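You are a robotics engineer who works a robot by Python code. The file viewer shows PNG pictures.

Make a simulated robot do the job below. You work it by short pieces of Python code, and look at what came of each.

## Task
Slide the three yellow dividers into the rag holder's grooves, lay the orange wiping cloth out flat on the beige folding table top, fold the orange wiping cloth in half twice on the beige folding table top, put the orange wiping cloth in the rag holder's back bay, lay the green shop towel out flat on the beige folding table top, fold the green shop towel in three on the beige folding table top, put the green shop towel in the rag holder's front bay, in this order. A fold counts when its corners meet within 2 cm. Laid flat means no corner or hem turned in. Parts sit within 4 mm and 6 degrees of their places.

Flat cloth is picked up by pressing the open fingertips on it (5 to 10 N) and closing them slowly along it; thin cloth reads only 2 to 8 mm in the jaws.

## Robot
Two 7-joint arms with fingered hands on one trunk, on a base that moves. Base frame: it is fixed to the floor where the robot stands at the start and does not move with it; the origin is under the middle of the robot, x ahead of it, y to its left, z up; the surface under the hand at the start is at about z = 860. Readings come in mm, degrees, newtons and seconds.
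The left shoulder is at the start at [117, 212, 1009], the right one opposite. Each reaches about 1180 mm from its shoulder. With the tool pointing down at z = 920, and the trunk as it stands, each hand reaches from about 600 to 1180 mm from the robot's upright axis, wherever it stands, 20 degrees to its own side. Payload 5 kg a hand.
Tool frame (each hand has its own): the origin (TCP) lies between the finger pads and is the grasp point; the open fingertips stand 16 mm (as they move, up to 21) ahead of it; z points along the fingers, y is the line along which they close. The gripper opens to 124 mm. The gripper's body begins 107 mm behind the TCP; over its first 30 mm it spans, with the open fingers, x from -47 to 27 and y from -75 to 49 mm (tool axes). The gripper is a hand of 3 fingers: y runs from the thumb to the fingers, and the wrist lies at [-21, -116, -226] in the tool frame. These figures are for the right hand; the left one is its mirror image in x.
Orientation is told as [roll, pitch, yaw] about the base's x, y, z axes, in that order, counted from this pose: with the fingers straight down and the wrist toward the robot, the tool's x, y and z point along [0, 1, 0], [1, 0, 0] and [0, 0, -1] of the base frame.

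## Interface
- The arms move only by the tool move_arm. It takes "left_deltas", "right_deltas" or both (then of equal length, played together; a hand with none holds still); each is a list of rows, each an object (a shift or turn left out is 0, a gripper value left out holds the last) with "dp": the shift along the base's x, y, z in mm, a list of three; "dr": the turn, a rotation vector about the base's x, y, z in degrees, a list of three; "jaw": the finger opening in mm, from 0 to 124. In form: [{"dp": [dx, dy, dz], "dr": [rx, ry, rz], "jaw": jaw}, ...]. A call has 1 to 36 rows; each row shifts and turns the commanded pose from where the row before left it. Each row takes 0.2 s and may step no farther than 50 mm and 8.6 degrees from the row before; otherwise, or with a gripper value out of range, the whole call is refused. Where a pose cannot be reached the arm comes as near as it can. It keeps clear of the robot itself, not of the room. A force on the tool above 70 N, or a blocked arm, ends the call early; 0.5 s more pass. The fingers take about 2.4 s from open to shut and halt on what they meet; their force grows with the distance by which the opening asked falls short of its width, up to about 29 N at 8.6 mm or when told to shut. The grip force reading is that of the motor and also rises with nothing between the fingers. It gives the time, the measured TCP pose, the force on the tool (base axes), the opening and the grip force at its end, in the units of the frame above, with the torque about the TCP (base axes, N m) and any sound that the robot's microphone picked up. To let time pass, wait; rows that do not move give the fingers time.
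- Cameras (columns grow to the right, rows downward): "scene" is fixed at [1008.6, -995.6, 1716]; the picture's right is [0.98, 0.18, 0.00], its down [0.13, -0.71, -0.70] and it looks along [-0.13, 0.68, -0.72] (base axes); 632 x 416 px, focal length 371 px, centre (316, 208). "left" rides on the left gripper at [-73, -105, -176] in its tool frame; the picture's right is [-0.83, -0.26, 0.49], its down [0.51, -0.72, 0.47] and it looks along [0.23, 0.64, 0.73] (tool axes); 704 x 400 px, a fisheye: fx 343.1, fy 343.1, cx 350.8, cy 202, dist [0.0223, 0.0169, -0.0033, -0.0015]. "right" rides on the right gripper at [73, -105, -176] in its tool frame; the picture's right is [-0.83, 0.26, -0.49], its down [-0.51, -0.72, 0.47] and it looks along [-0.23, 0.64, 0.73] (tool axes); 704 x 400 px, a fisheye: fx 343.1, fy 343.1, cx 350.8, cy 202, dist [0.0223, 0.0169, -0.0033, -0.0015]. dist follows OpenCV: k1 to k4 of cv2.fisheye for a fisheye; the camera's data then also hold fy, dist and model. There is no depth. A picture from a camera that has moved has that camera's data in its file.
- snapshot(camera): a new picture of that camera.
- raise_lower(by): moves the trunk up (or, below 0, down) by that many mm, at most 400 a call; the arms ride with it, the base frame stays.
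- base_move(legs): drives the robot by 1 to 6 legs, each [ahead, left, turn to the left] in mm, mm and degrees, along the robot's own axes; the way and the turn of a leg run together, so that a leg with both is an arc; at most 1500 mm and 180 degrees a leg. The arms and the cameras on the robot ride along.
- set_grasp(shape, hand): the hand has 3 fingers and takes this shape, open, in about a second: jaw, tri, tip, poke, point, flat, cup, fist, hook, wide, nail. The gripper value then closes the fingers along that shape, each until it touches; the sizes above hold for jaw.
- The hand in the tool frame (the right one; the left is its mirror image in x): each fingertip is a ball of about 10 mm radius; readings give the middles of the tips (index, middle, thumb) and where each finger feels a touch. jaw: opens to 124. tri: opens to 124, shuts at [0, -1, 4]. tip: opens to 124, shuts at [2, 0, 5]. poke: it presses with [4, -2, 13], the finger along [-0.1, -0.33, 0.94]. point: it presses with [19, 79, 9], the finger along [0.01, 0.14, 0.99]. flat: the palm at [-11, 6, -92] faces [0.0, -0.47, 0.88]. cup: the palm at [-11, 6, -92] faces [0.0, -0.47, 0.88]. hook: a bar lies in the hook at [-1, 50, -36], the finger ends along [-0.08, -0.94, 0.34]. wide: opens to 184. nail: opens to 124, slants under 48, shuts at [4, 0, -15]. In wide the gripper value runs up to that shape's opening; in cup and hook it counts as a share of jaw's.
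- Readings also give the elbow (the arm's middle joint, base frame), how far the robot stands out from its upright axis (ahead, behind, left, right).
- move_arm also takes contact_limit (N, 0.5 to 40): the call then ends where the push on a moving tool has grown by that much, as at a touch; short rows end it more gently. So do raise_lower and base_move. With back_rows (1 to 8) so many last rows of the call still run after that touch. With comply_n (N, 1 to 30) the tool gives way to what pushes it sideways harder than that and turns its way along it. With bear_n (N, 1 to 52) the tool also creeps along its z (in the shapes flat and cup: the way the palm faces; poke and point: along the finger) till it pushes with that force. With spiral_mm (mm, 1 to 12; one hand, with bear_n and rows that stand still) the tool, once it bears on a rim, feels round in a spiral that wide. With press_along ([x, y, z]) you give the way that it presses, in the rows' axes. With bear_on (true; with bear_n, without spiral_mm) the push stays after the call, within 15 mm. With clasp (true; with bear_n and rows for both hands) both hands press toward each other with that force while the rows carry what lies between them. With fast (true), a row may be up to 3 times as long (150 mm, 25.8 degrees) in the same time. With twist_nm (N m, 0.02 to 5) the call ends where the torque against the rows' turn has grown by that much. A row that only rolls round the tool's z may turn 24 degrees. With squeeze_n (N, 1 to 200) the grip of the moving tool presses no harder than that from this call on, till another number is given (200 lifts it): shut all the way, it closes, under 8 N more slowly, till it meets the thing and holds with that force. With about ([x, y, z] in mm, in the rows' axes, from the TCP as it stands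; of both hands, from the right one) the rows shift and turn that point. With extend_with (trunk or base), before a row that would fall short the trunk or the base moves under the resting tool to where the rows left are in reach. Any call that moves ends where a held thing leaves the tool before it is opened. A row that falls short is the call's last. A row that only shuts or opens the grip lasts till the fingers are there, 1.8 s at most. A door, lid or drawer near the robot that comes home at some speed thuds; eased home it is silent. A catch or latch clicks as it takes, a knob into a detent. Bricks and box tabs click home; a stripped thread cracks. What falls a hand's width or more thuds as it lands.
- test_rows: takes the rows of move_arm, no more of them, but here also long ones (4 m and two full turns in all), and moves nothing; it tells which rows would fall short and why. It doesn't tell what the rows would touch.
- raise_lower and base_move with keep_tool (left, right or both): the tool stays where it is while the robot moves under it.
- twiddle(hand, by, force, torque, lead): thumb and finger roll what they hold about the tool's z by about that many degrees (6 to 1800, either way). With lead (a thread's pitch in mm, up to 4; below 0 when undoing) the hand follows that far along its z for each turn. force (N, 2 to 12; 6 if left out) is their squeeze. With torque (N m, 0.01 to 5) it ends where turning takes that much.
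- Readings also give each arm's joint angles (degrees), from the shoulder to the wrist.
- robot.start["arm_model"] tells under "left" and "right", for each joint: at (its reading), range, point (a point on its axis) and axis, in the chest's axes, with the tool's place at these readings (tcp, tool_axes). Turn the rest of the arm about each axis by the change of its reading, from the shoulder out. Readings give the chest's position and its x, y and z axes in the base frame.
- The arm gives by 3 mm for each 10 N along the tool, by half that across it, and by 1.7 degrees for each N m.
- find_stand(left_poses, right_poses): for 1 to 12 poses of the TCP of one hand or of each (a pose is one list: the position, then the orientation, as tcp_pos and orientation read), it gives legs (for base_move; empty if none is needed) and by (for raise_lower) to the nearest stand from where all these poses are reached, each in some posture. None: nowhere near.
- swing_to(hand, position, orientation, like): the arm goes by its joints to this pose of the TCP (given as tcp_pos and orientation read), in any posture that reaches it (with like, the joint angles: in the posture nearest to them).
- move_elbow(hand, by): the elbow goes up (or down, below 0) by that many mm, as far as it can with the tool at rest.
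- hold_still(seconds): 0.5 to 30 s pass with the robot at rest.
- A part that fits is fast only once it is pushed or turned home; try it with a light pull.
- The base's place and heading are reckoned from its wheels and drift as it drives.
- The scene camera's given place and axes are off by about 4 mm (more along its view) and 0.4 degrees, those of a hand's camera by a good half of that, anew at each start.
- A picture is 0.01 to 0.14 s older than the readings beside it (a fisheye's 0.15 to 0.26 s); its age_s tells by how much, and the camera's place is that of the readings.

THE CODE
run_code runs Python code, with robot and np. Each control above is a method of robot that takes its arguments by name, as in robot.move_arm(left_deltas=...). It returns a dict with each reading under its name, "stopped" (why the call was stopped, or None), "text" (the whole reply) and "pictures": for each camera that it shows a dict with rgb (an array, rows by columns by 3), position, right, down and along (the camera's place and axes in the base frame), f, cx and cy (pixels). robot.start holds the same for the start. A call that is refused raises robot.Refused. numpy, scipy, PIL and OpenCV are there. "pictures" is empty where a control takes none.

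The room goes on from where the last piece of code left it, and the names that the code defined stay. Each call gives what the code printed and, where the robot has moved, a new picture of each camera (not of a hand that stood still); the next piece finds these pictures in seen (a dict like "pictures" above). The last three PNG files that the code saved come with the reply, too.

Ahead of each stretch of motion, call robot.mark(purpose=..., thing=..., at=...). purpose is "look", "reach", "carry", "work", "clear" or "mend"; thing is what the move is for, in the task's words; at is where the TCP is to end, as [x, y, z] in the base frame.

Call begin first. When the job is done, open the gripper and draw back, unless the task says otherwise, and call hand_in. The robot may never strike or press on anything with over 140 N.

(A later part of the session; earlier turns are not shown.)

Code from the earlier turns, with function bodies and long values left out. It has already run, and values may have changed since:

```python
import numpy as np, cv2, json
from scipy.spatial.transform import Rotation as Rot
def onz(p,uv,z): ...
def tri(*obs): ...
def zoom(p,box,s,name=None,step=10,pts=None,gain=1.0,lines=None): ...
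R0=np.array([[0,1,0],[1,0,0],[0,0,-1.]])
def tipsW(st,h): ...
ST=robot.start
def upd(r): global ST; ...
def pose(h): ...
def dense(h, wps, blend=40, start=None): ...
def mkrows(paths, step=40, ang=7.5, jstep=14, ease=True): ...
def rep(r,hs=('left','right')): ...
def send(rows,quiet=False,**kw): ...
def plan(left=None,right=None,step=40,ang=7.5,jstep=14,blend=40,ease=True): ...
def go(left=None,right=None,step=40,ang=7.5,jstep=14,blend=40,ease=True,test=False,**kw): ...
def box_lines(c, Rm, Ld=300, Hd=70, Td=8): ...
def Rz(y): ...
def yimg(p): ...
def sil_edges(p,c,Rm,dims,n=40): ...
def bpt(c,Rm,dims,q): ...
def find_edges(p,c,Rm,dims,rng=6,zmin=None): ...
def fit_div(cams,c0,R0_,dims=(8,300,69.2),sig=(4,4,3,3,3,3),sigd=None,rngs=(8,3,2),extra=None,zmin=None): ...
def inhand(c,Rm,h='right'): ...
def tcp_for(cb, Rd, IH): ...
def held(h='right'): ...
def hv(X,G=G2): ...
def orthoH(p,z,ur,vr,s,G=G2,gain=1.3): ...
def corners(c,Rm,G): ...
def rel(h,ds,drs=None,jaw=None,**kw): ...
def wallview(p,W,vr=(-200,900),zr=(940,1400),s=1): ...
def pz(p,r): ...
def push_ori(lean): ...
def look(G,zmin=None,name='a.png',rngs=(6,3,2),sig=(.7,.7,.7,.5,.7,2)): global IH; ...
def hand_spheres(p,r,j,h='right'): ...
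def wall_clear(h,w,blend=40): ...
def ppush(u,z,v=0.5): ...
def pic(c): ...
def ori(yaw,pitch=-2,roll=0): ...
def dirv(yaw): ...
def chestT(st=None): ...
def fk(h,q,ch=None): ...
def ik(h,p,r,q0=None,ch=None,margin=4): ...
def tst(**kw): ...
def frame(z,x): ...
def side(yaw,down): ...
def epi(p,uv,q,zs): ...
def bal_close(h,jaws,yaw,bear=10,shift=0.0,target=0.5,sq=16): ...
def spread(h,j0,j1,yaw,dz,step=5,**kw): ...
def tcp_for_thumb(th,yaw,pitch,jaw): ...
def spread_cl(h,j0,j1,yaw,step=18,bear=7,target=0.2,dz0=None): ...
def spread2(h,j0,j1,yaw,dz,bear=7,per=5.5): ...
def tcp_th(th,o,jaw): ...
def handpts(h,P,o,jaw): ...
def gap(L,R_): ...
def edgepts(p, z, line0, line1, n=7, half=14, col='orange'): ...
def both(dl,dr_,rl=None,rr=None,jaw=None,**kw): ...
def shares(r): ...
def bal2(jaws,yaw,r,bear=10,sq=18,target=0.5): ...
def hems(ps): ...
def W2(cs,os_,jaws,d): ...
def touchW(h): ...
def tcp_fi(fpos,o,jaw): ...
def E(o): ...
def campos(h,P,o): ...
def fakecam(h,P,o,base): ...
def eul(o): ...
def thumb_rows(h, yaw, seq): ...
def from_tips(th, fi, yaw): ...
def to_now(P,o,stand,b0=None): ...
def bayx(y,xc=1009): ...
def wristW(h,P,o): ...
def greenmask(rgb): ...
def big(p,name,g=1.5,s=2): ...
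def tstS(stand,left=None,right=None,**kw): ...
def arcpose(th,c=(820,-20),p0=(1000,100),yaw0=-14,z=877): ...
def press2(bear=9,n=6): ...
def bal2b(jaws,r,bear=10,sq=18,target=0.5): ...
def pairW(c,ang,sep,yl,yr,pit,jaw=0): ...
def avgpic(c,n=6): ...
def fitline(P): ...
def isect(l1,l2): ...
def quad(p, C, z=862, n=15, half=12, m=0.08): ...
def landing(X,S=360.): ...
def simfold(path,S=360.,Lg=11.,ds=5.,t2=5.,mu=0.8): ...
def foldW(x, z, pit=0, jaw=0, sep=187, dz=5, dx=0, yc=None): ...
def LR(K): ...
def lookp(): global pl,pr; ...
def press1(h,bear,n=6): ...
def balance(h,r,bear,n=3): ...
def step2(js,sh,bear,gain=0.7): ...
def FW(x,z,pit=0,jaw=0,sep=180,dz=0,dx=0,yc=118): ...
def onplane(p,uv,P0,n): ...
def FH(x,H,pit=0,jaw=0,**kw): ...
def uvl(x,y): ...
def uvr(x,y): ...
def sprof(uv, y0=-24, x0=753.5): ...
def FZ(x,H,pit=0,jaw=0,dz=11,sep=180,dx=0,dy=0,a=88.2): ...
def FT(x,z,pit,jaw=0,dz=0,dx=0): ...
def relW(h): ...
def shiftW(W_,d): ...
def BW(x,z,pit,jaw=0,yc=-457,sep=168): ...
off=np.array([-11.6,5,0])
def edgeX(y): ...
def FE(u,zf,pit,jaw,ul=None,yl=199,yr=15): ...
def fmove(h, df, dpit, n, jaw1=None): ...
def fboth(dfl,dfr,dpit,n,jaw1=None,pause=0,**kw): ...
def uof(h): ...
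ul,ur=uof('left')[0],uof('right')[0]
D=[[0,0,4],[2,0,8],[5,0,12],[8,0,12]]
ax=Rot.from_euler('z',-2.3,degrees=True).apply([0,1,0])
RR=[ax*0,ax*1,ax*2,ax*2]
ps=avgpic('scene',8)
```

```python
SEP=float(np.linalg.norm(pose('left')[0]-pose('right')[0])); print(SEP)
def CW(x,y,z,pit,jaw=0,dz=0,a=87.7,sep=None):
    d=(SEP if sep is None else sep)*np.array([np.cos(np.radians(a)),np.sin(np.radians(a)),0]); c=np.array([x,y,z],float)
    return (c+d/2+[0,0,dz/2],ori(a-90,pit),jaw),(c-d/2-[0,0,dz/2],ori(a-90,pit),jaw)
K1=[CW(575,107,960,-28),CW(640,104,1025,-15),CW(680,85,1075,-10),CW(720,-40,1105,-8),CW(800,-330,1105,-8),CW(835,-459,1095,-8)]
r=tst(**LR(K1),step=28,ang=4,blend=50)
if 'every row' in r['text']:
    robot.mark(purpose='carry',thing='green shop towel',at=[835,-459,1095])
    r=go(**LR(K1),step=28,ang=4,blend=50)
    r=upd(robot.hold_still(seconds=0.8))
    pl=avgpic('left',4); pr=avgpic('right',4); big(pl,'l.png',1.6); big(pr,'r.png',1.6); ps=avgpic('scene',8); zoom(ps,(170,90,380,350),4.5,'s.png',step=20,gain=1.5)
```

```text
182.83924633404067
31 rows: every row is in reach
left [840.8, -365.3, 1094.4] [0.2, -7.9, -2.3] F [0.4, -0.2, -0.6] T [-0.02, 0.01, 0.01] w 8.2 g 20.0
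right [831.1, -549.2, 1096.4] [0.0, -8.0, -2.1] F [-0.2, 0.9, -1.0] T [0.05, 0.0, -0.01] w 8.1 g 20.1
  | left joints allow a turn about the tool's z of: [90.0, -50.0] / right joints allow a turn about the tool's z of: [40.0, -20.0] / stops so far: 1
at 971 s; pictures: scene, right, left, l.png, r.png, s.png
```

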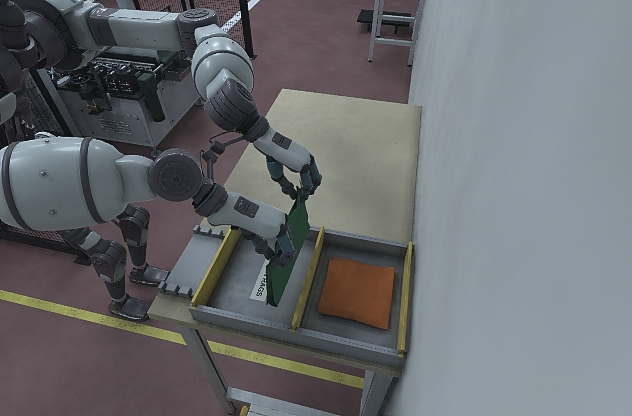

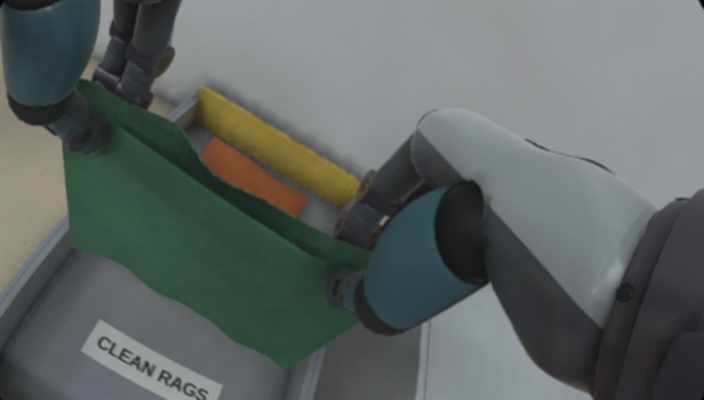

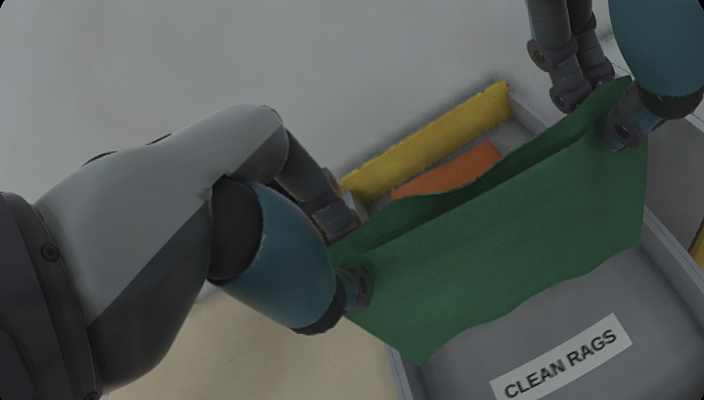

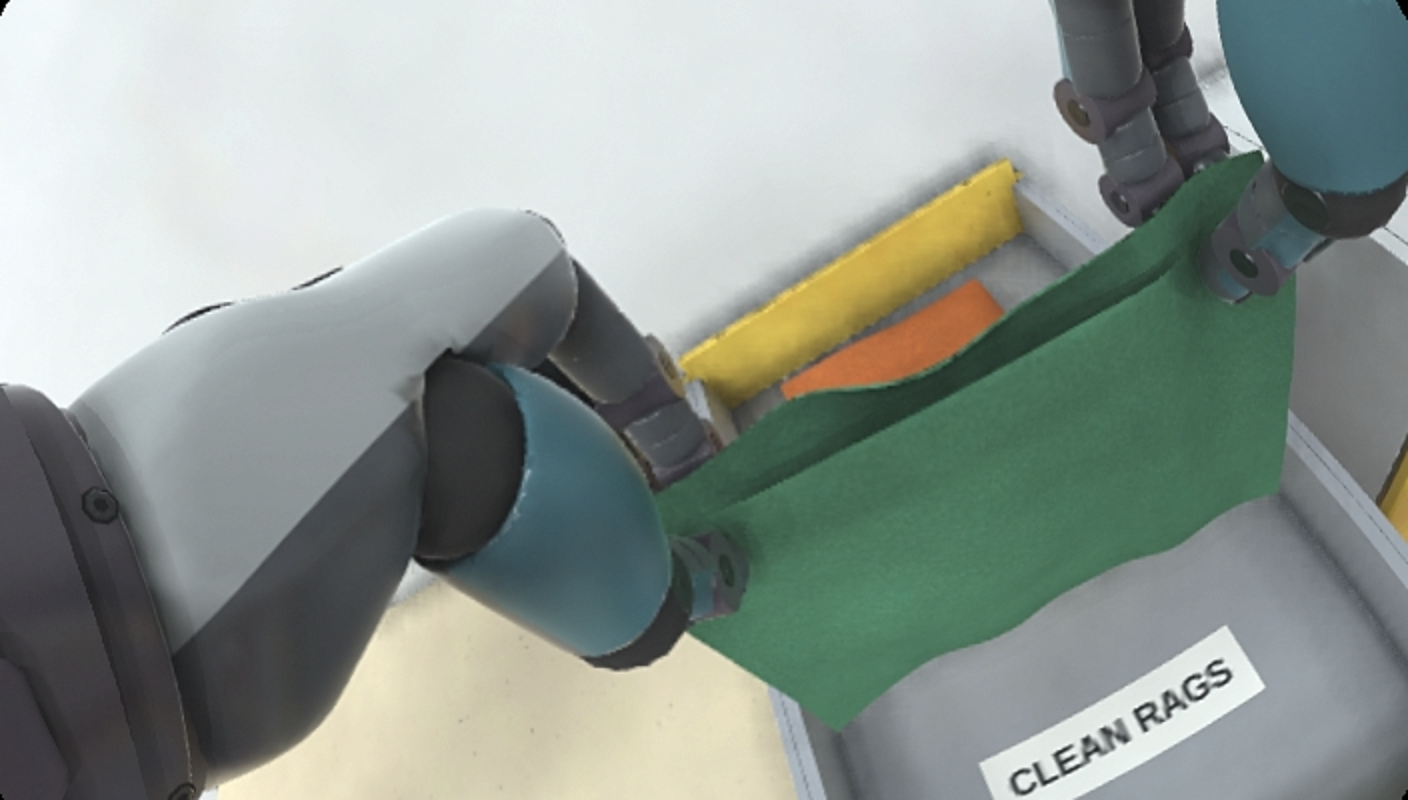

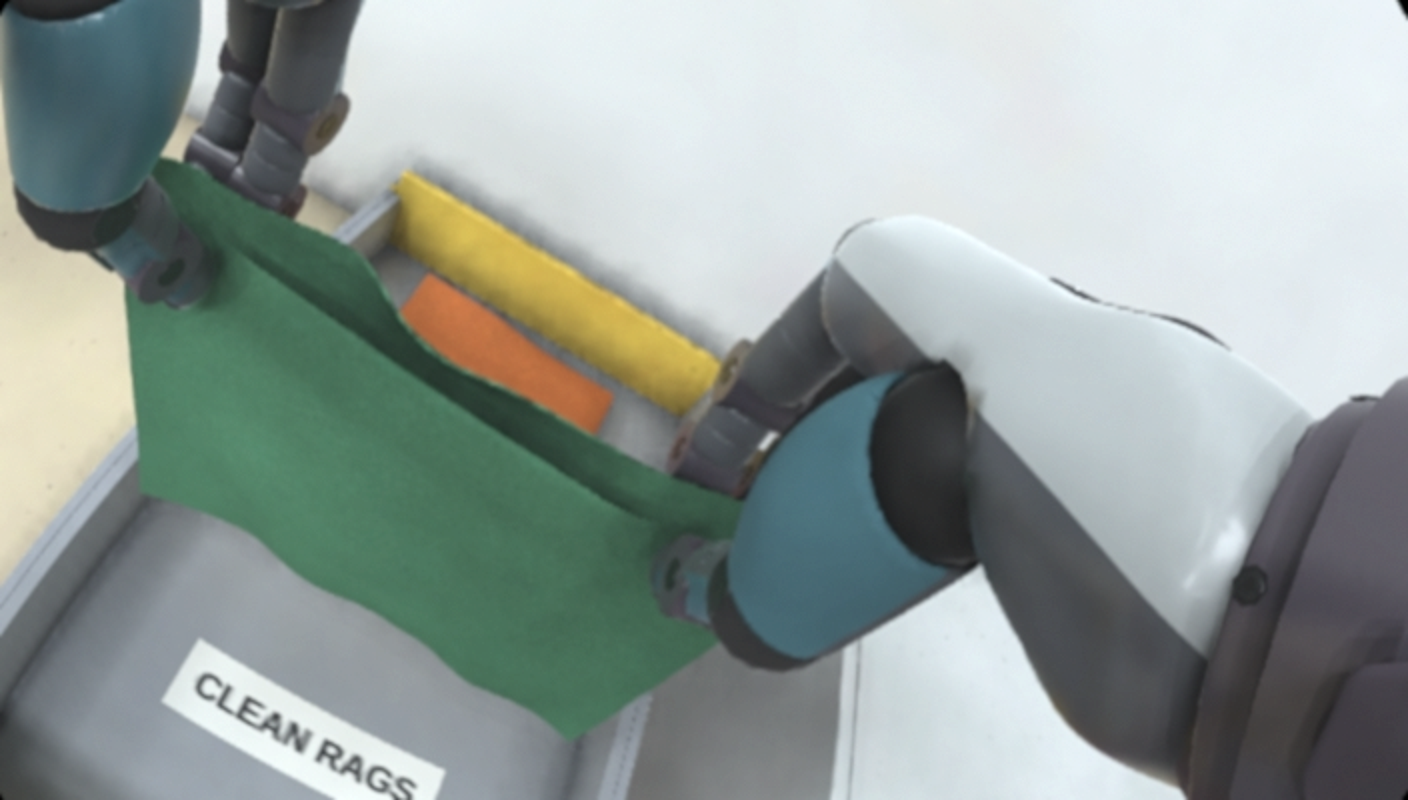

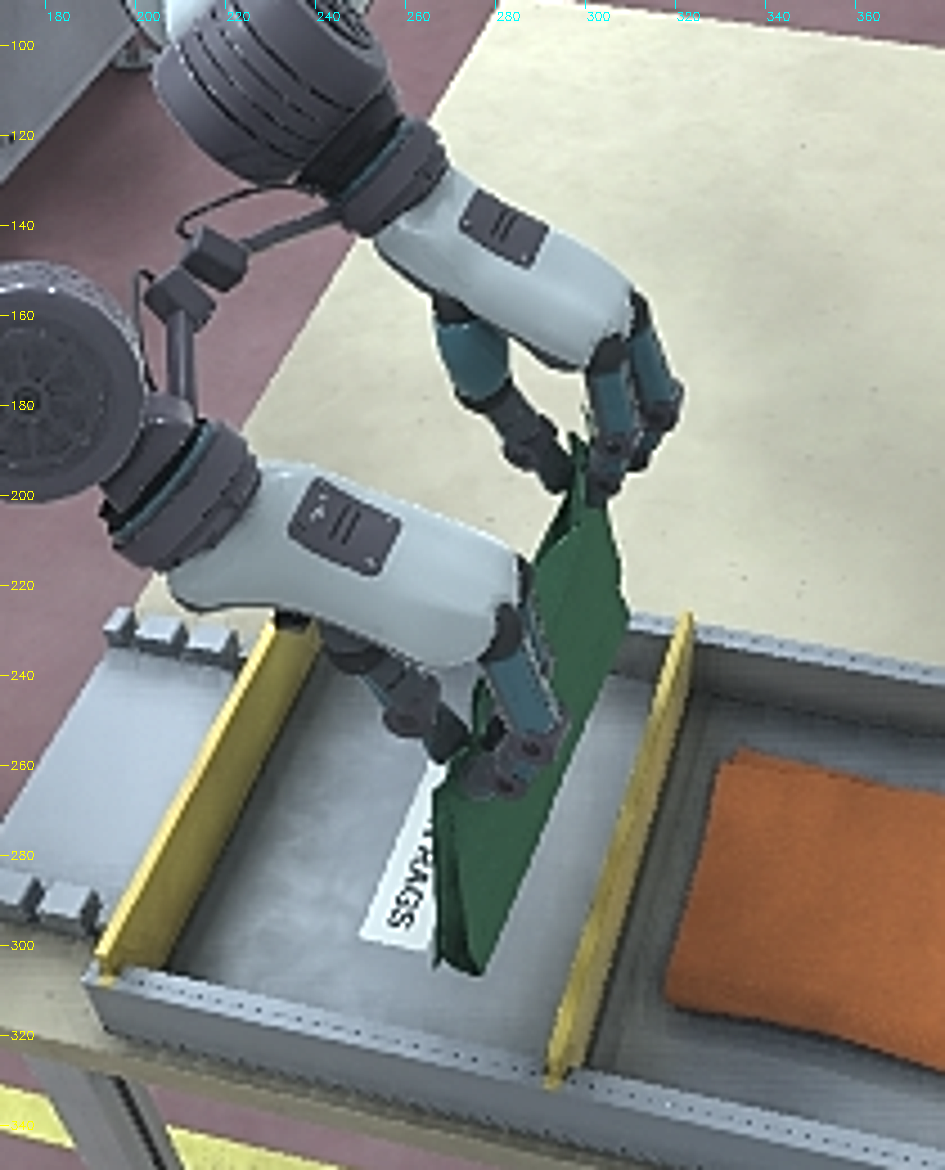

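```python
S2=lambda x,y:(x/2,y/2)
SZ=lambda x,y:(170+x/4.5,90+y/4.5)
print('label far-right: l',onz(pl,S2(1227,626),868.7).round(1),'r',onz(pr,S2(445,770),868.7).round(1))
print('label far-left: l',onz(pl,S2(979,761),868.7).round(1),'r',onz(pr,S2(199,637),868.7).round(1))
print('label near-right: l',onz(pl,S2(1266,687),868.7).round(1),'scene',onz(ps,SZ(359,938),868.7).round(1))
print('label near-left: r',onz(pr,S2(161,700),868.7).round(1))
# bay floor edges
for uv in ((1290,503),(1350,580),(1400,645)): print('right floor edge',onz(pl,S2(*uv),868.5).round(1))
for uv in ((1290,428),(1350,505),(1405,580)): print('right wall top inner',onz(pl,S2(*uv),918.4).round(1))
for uv in ((135,455),(70,545),(5,630)): print('left wall top inner',onz(pr,S2(*uv),918.4).round(1))
for uv in ((145,505),(75,610),(10,700)): print('left floor edge',onz(pr,S2(*uv),868.5).round(1))
pso=dict(ps); pso['position']=np.array(ps['position'])+off
print('bottom hem R',tri((pso,SZ(433,968)),(pl,S2(1280,492)),(pr,S2(573,739))))
print('bottom hem L',tri((pso,SZ(624,628)),(pl,S2(838,731)),(pr,S2(141,493))))
print('apex R on y',onplane(pso,SZ(482,975),np.array([0,-582,0.]),np.array([0,1.,0])).round(1))
zoom(ps,(230,190,330,320),9,'s.png',step=10,gain=2.0)
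```

```text
label far-right: l [ 786.  -536.5  868.7] r [ 785.2 -535.2  868.7]
label far-left: l [ 793.1 -388.   868.7] r [ 790.6 -385.9  868.7]
label near-right: l [ 747.3 -535.3  868.7] scene [ 747.7 -535.5  868.7]
label near-left: r [ 750.8 -384.6  868.7]
right floor edge [ 820.2 -608.9  868.5]
right floor edge [ 764.8 -606.9  868.5]
right floor edge [ 720.7 -606.9  868.5]
right wall top inner [ 837.2 -614.7  918.4]
right wall top inner [ 785.8 -609.5  918.4]
right wall top inner [ 740.6 -606.   918.4]
left wall top inner [ 841.7 -316.2  918.4]
left wall top inner [ 783.3 -318.   918.4]
left wall top inner [ 731.8 -315.3  918.4]
left floor edge [ 839.1 -317.8  868.5]
left floor edge [ 766.6 -319.3  868.5]
left floor edge [ 707.3 -314.9  868.5]
bottom hem R (array([ 804.7, -576.8,  942. ]), [2.1, 2.7, 2.4])
bottom hem L (array([ 836.8, -324. ,  908.7]), [5.5, 8.4, 7.1])
apex R on y [ 827.9 -582.   948.8]
at 971 s; pictures: s.png
```

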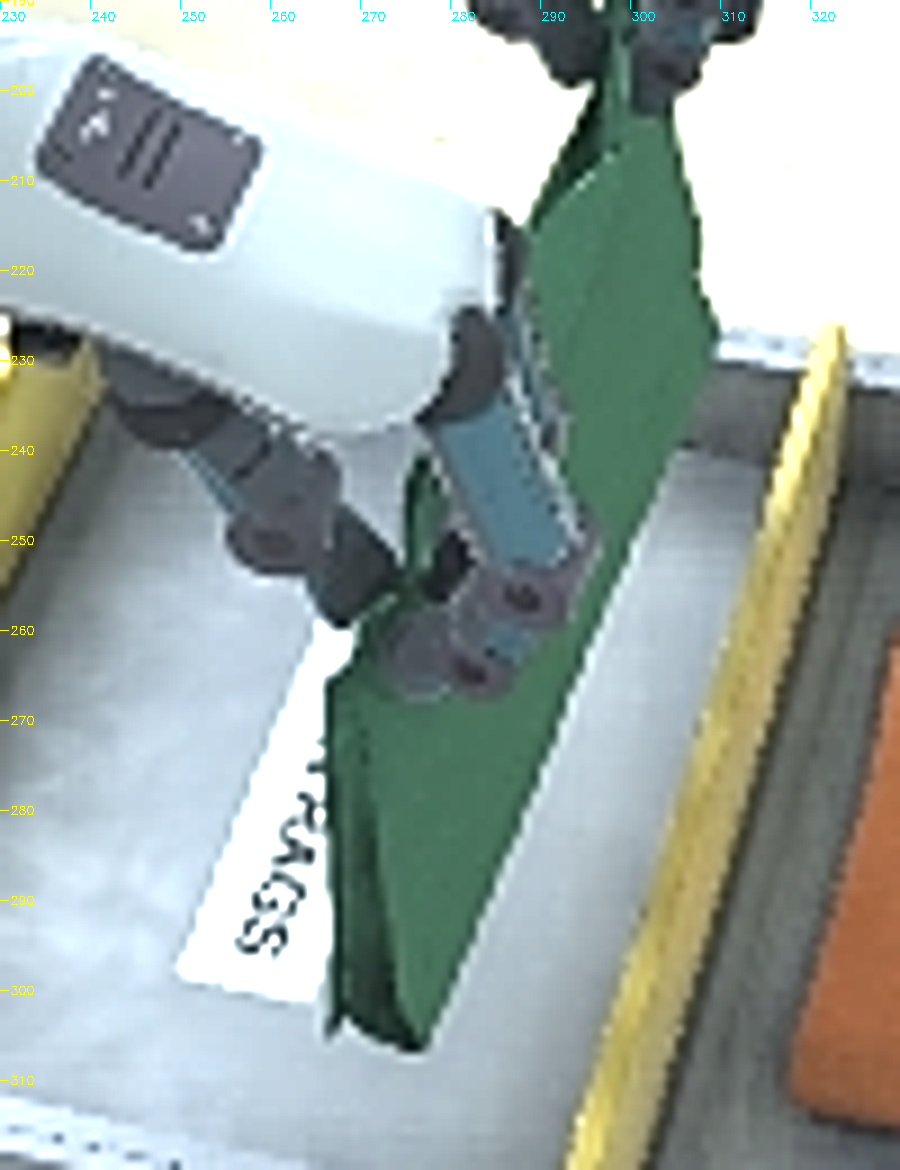

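```python
print('bottom hem R',tri((ps,(266.2,305.2)),(pl,S2(1280,492)),(pr,S2(573,739))))
for uv in ((266.2,305.2),(268,302.8),(272,305.8),(277.3,306.7),(273,295),(269.5,270),(266.3,266)): print(uv,onplane(ps,uv,np.array([0,-582,0.]),np.array([0,1.,0])).round(1))
print('bottom hem L', tri((pl,S2(838,731)),(pr,S2(141,493))), onz(pl,S2(838,731),942).round(1), onz(pr,S2(141,493),942).round(1))
print('apex L',onplane(ps,(309.8,229),np.array([0,-338,0.]),np.array([0,1.,0])).round(1))
print(tipsW(ST,'left').round(1),tipsW(ST,'right').round(1))
# thumb outline of the right hand in the scene picture, on the thumb's plane
Pr,orr=pose('right'); M=orr.as_matrix()@R0
for uv in (SZ(440,762),SZ(425,745),SZ(400,733),SZ(385,712),SZ(362,682),SZ(330,665),SZ(315,635),SZ(275,622)):
    q=onplane(ps,uv,Pr,M[:,0]); print((q-Pr).round(0),(M.T@(q-Pr)).round(0))
```

```text
bottom hem R (array([ 809.9, -579.5,  932.3]), [0.1, 0.5, 0.4])
(266.2, 305.2) [ 811.2 -582.   937.2]
(268, 302.8) [ 816.7 -582.   949.9]
(272, 305.8) [ 825.3 -582.   939.2]
(277.3, 306.7) [ 837.9 -582.   939.3]
(273, 295) [ 831.8 -582.   988.8]
(269.5, 270) [ 832.4 -582.  1085.4]
(266.3, 266) [ 826.9 -582.  1097.9]
bottom hem L (array([ 817.7, -343.2,  945.4]), [1.2, 1.3]) [ 820.2 -342.2  942. ] [ 817.7 -341.9  942. ]
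apex L [ 865.3 -338.   941.1]
[[ 852.5 -374.1 1091.5]
 [ 855.2 -350.8 1092.1]
 [ 833.  -366.3 1092.2]] [[ 842.7 -540.9 1093.5]
 [ 842.8 -565.5 1094.2]
 [ 822.8 -548.1 1092.7]]
[-13.   0. -22.] [ -0. -16.  20.]
[-19.   1. -11.] [  0. -20.   8.]
[-30.   1.  -5.] [ -0. -31.   1.]
[-36.   1.   9.] [ -0. -34. -14.]
[-45.   2.  29.] [  0. -40. -35.]
[-59.   2.  37.] [  0. -53. -45.]
[-63.   2.  56.] [ -0. -54. -65.]
[-81.   3.  60.] [  0. -72. -71.]
at 971 s; pictures: none, as the robot has not moved
```

```python
def BY(x): return -458+(850-x)*0.04
K=[CW(848,BY(848),1070,-10,dz=-3),CW(866,BY(866),1038,-12,dz=-5),CW(860,BY(860),1028,-12,dz=-5),CW(826,BY(826),1017,-12,dz=-5),CW(808,BY(808),1003,-12,dz=-5)]
K3=[CW(765,BY(765),955,-12,dz=-3),CW(720,BY(720),908,-12,dz=0)]
r=tst(**LR(K+K3),step=12,blend=8)
if 'every row' in r['text']:
    robot.mark(purpose='carry',thing='green shop towel',at=[720,-453,908])
    r=go(**LR(K),step=11,blend=8)
    r=upd(robot.hold_still(seconds=0.5))
    pl=avgpic('left',4); pr=avgpic('right',4); big(pl,'l.png',1.6); big(pr,'r.png',1.6); ps=avgpic('scene',8); zoom(ps,(200,190,340,335),7,'s.png',step=10,gain=1.9)
```

```text
24 rows: every row is in reach
left [809.4, -367.0, 1000.9] [-0.2, -12.1, -2.4] F [-0.6, 0.5, 0.8] T [0.0, -0.01, -0.02] w 8.2 g 19.9
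right [805.0, -548.0, 1005.1] [0.1, -12.0, -2.6] F [-0.5, 0.9, 0.6] T [0.02, 0.01, 0.0] w 8.1 g 20.0
  | left joints allow a turn about the tool's z of: [120.0, -40.0] / right joints allow a turn about the tool's z of: [330.0, -20.0] / stops so far: 1
at 975 s; pictures: scene, right, left, l.png, r.png, s.png
```

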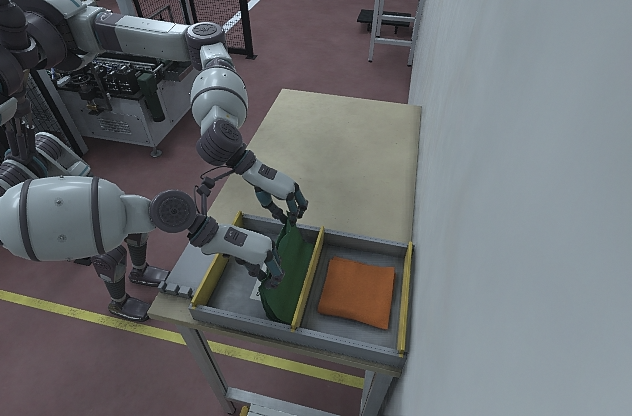

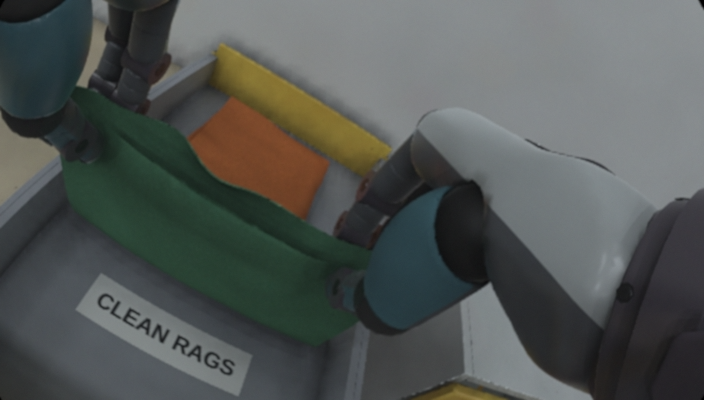

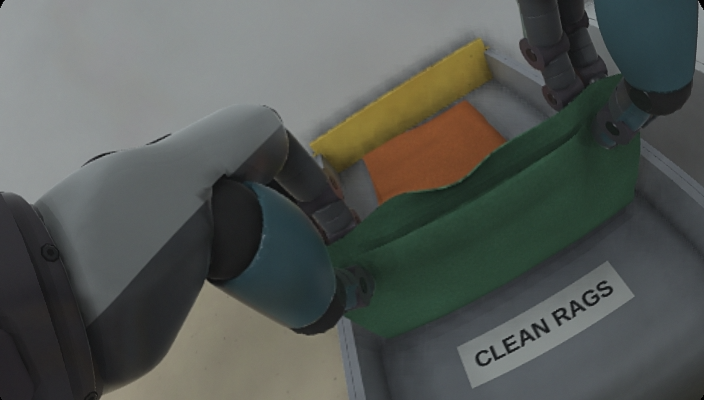

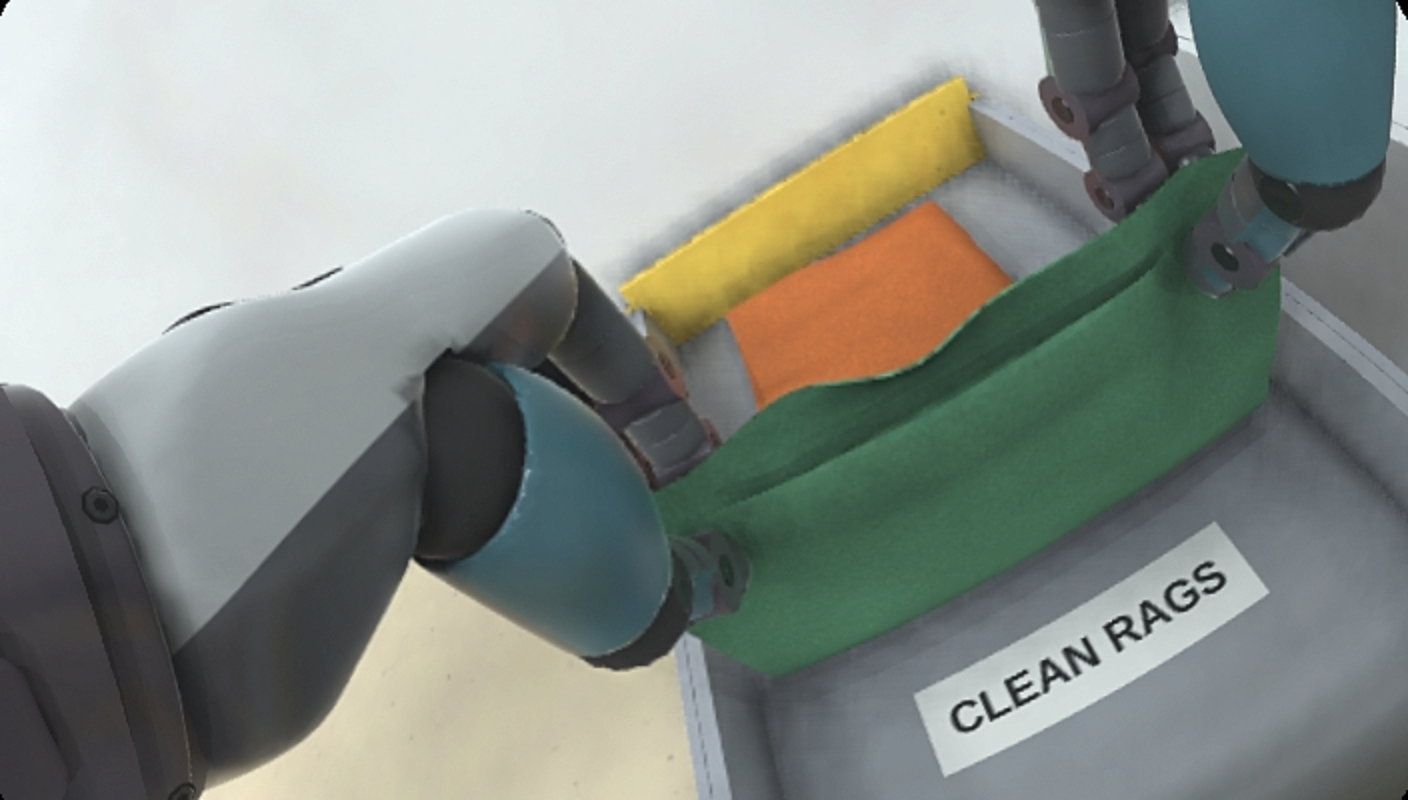

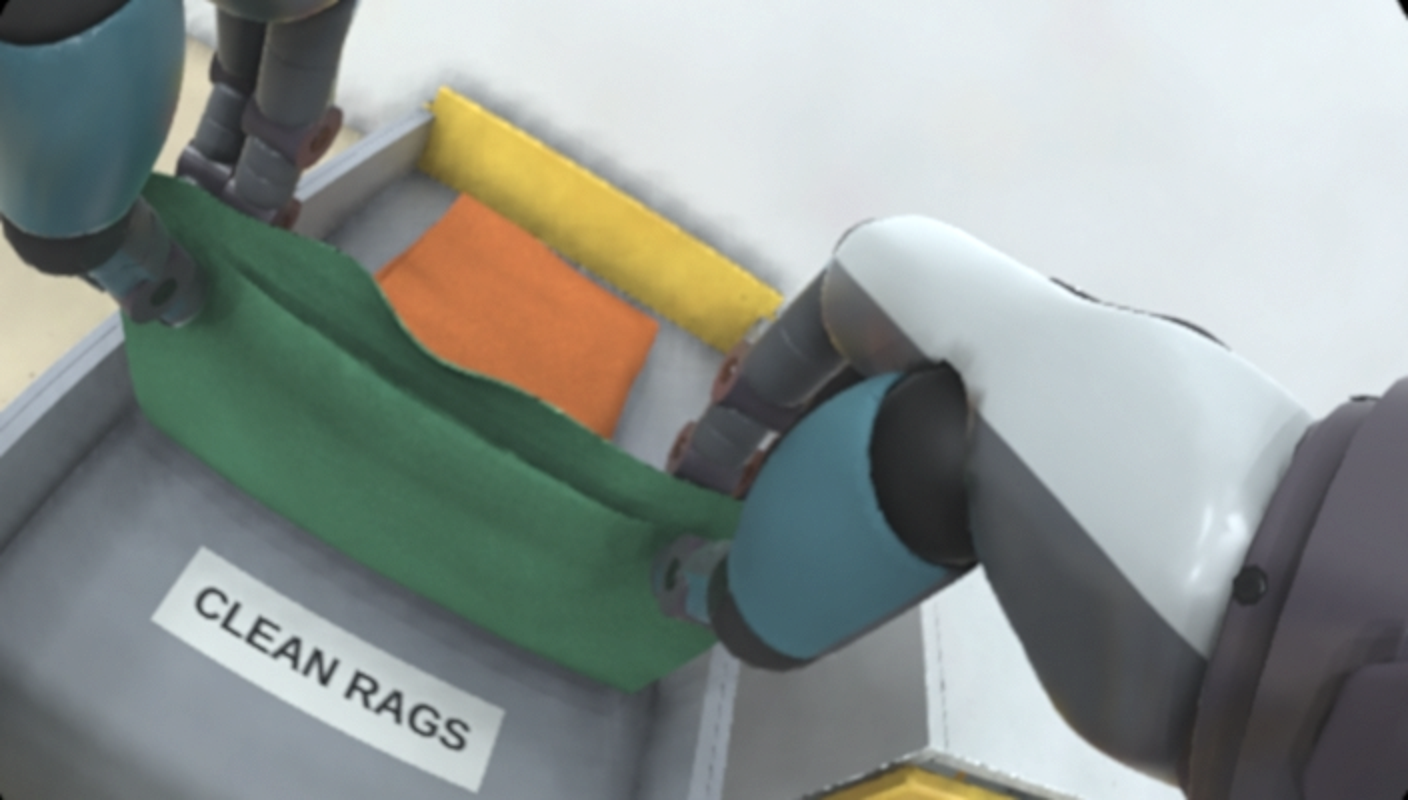

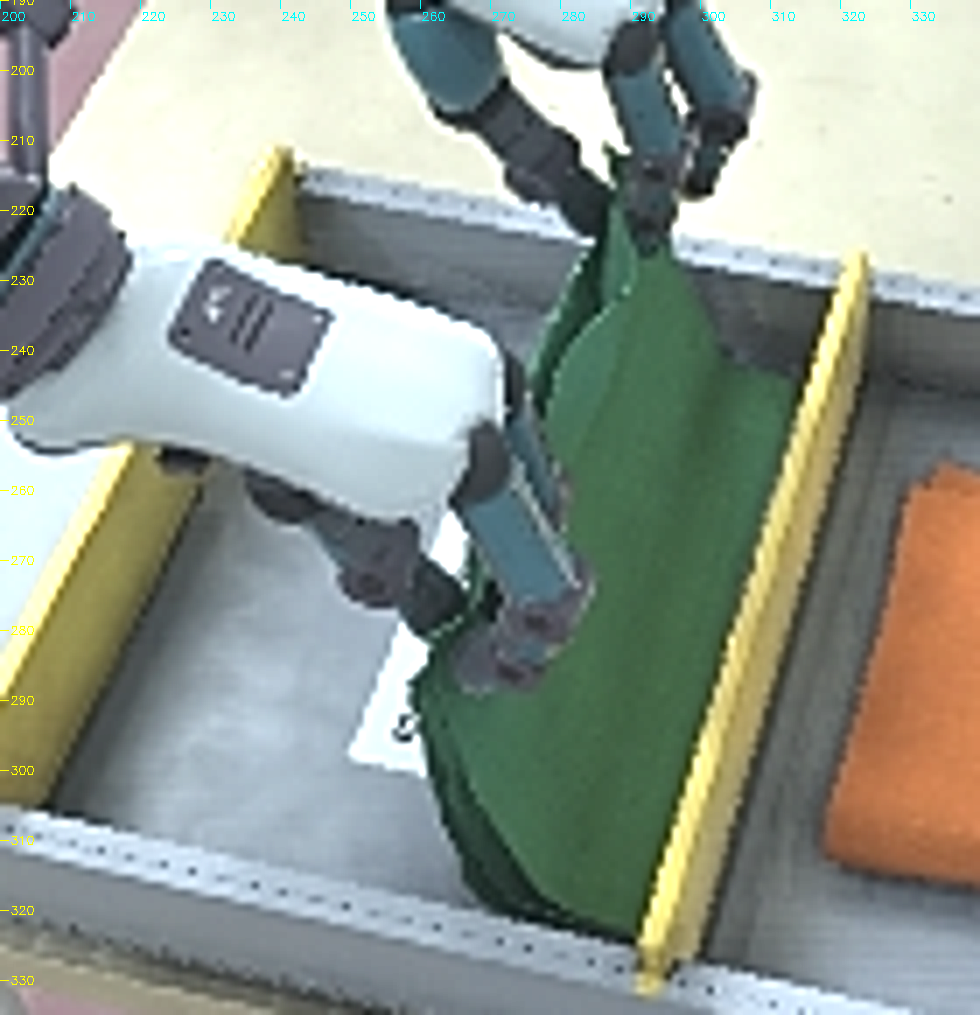

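```python
K3=[CW(765,BY(765)-2,957,-12,dz=-3),CW(721,BY(721)-3,908,-12,dz=0)]
r=tst(**LR(K3),step=11,blend=8)
if 'every row' in r['text']:
    r=go(**LR(K3),step=11,blend=8)
    r=upd(robot.hold_still(seconds=0.5))
    pl=avgpic('left',4); pr=avgpic('right',4); big(pl,'l.png',1.6); big(pr,'r.png',1.6); ps=avgpic('scene',8); zoom(ps,(180,190,330,335),7,'s.png',step=10,gain=1.9)
```

```text
14 rows: every row is in reach
left [724.9, -363.9, 909.1] [-0.2, -12.0, -2.4] F [-0.2, -0.9, 0.4] T [0.03, 0.0, 0.01] w 8.2 g 19.8
right [717.1, -547.6, 908.3] [0.1, -12.2, -2.0] F [-0.2, 0.3, 0.8] T [-0.02, 0.02, -0.06] w 8.1 g 19.6
  | left joints allow a turn about the tool's z of: [60.0, -120.0] / right joints allow a turn about the tool's z of: [40.0, -20.0] / stops so far: 1
at 978 s; pictures: scene, right, left, l.png, r.png, s.png
```

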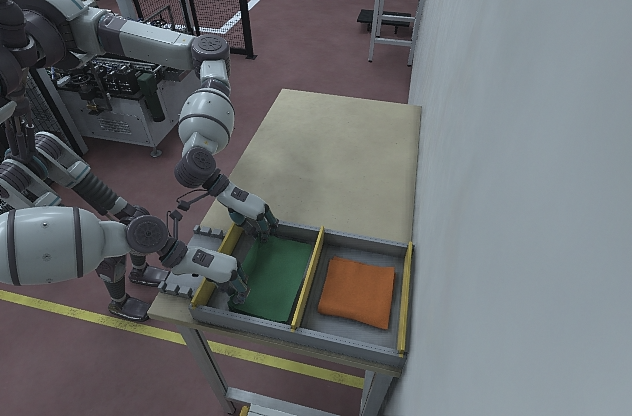

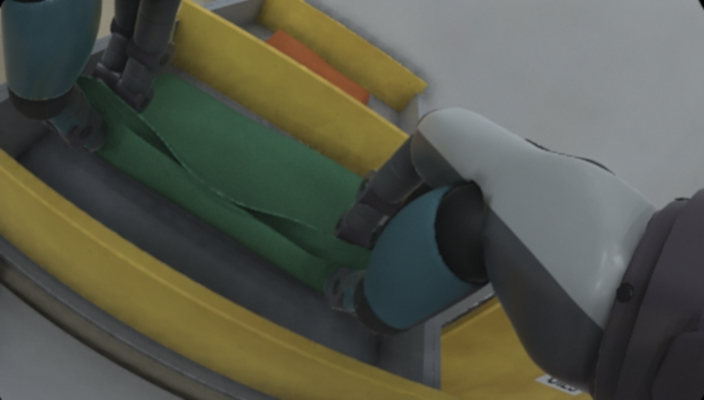

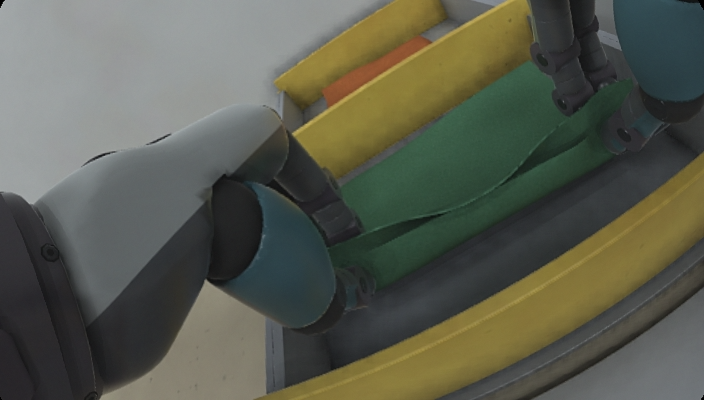

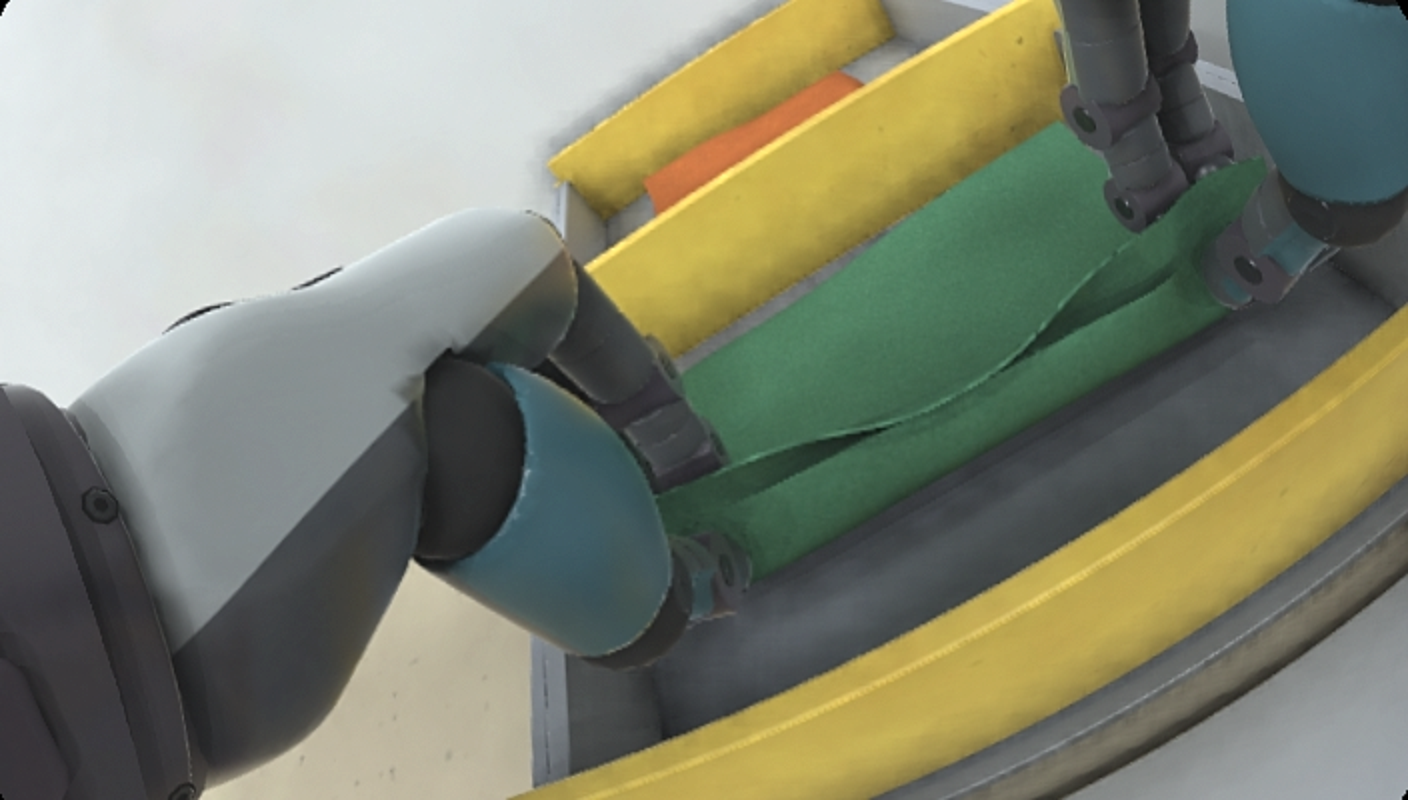

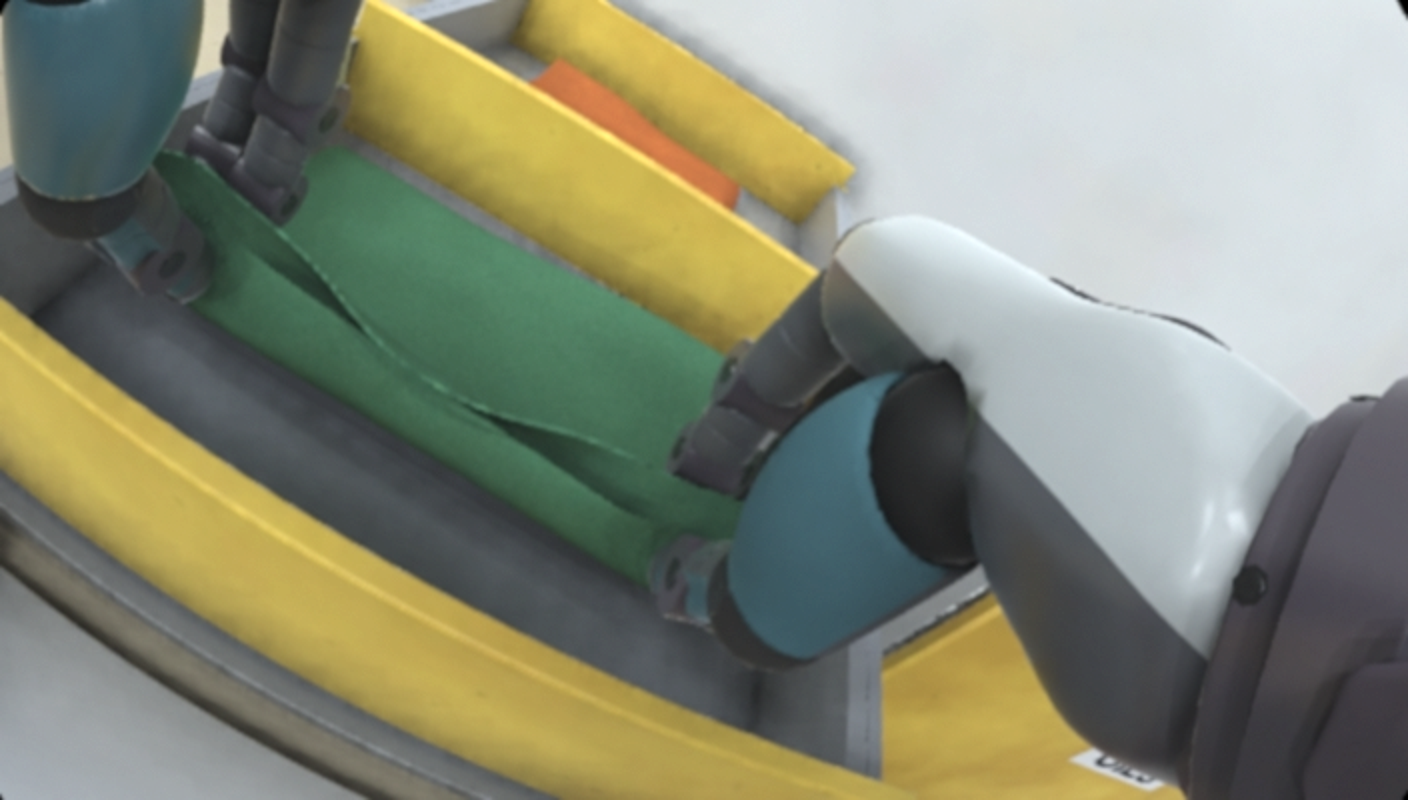

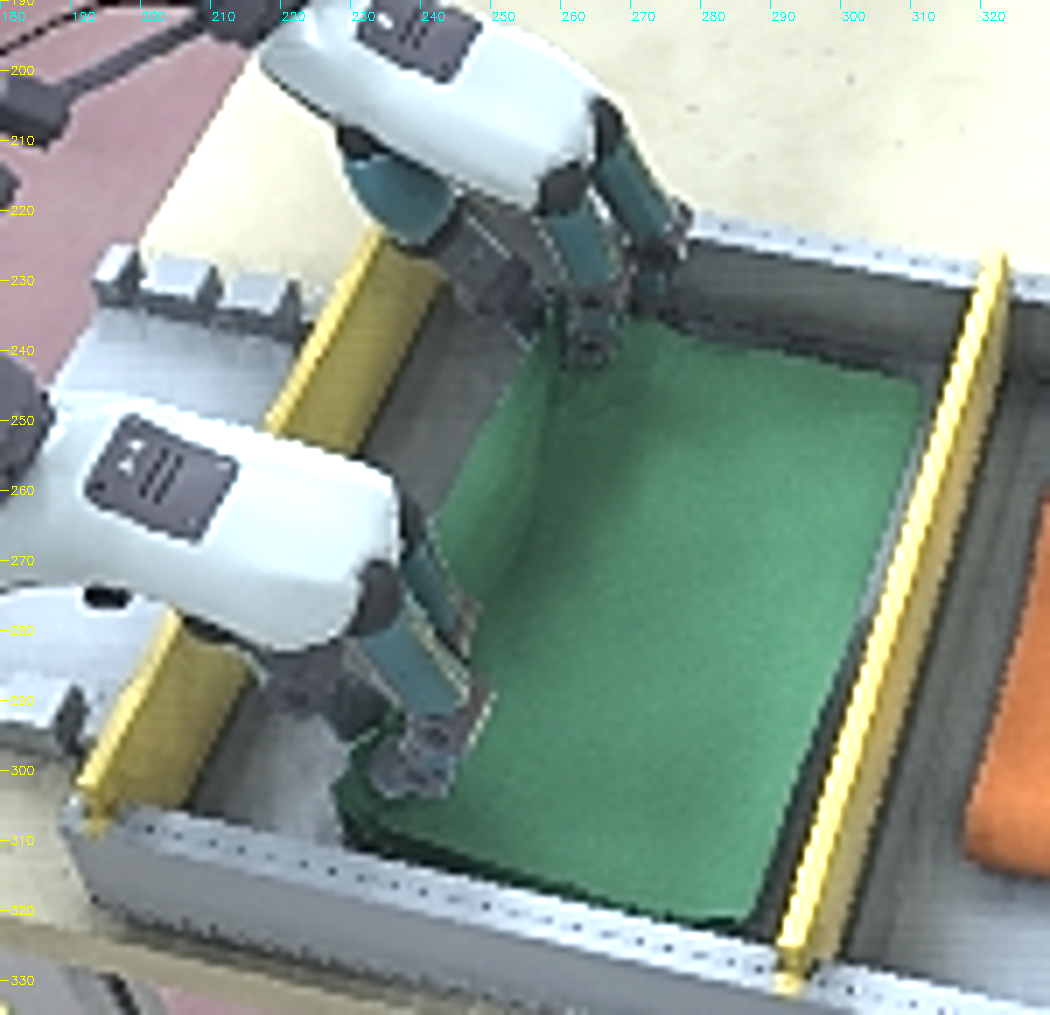

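```python
def relB(h):
    P,o=pose(h); T=tipsW(ST,h); th=T[2]; corr=np.array(P)-tcp_th(th,o,2)
    W_=[]
    for dx,dz,pit,j in ((-3,0,-12,18),(-9,5,-12,34),(-18,24,-12,48),(-28,55,-10,58),(-30,90,-4,64),(-10,135,6,70)):
        oo=ori(-2.3,pit); W_.append((tcp_th(th+[dx,0,dz],oo,j)+corr,oo,j))
    return W_
WL,WR=relB('left'),relB('right')
for w in WR: print(w[0].round(1),w[2])
r=tst(left=WL,right=WR,step=12,ang=4,jstep=7,blend=8)
if 'every row' in r['text']:
    robot.mark(purpose='clear',thing='green shop towel',at=[746,-456,1036])
    r=go(left=WL,right=WR,step=12,ang=4,jstep=7,blend=8,squeeze_n=200)
    r=upd(robot.hold_still(seconds=1.0))
    pl=avgpic('left',4); pr=avgpic('right',4); big(pl,'l.png',1.6); big(pr,'r.png',1.6); ps=avgpic('scene',8); zoom(ps,(180,190,330,335),7,'s.png',step=10,gain=1.9)
```

```text
[ 721.9 -548.1  910. ] 18
[ 723.8 -548.4  916.7] 34
[ 721.6 -548.6  937.1] 48
[ 716.9 -548.9  967.9] 58
[ 718.8 -549.   999.1] 64
[ 742.3 -549.2 1036.4] 70
18 rows: every row is in reach
left [748.7, -365.3, 1037.8] [0.1, 6.0, -2.0] F [-0.5, 0.1, -0.3] T [0.0, 0.01, -0.01] w 66.7 g 0.1
right [743.8, -549.8, 1035.1] [-0.2, 6.0, -2.3] F [-0.5, -0.6, 0.0] T [-0.02, 0.0, 0.01] w 66.1 g 0.0
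  | left joints allow a turn about the tool's z of: [110.0, -40.0] / right joints allow a turn about the tool's z of: [40.0, -20.0] / stops so far: 1
at 983 s; pictures: scene, right, left, l.png, r.png, s.png
```

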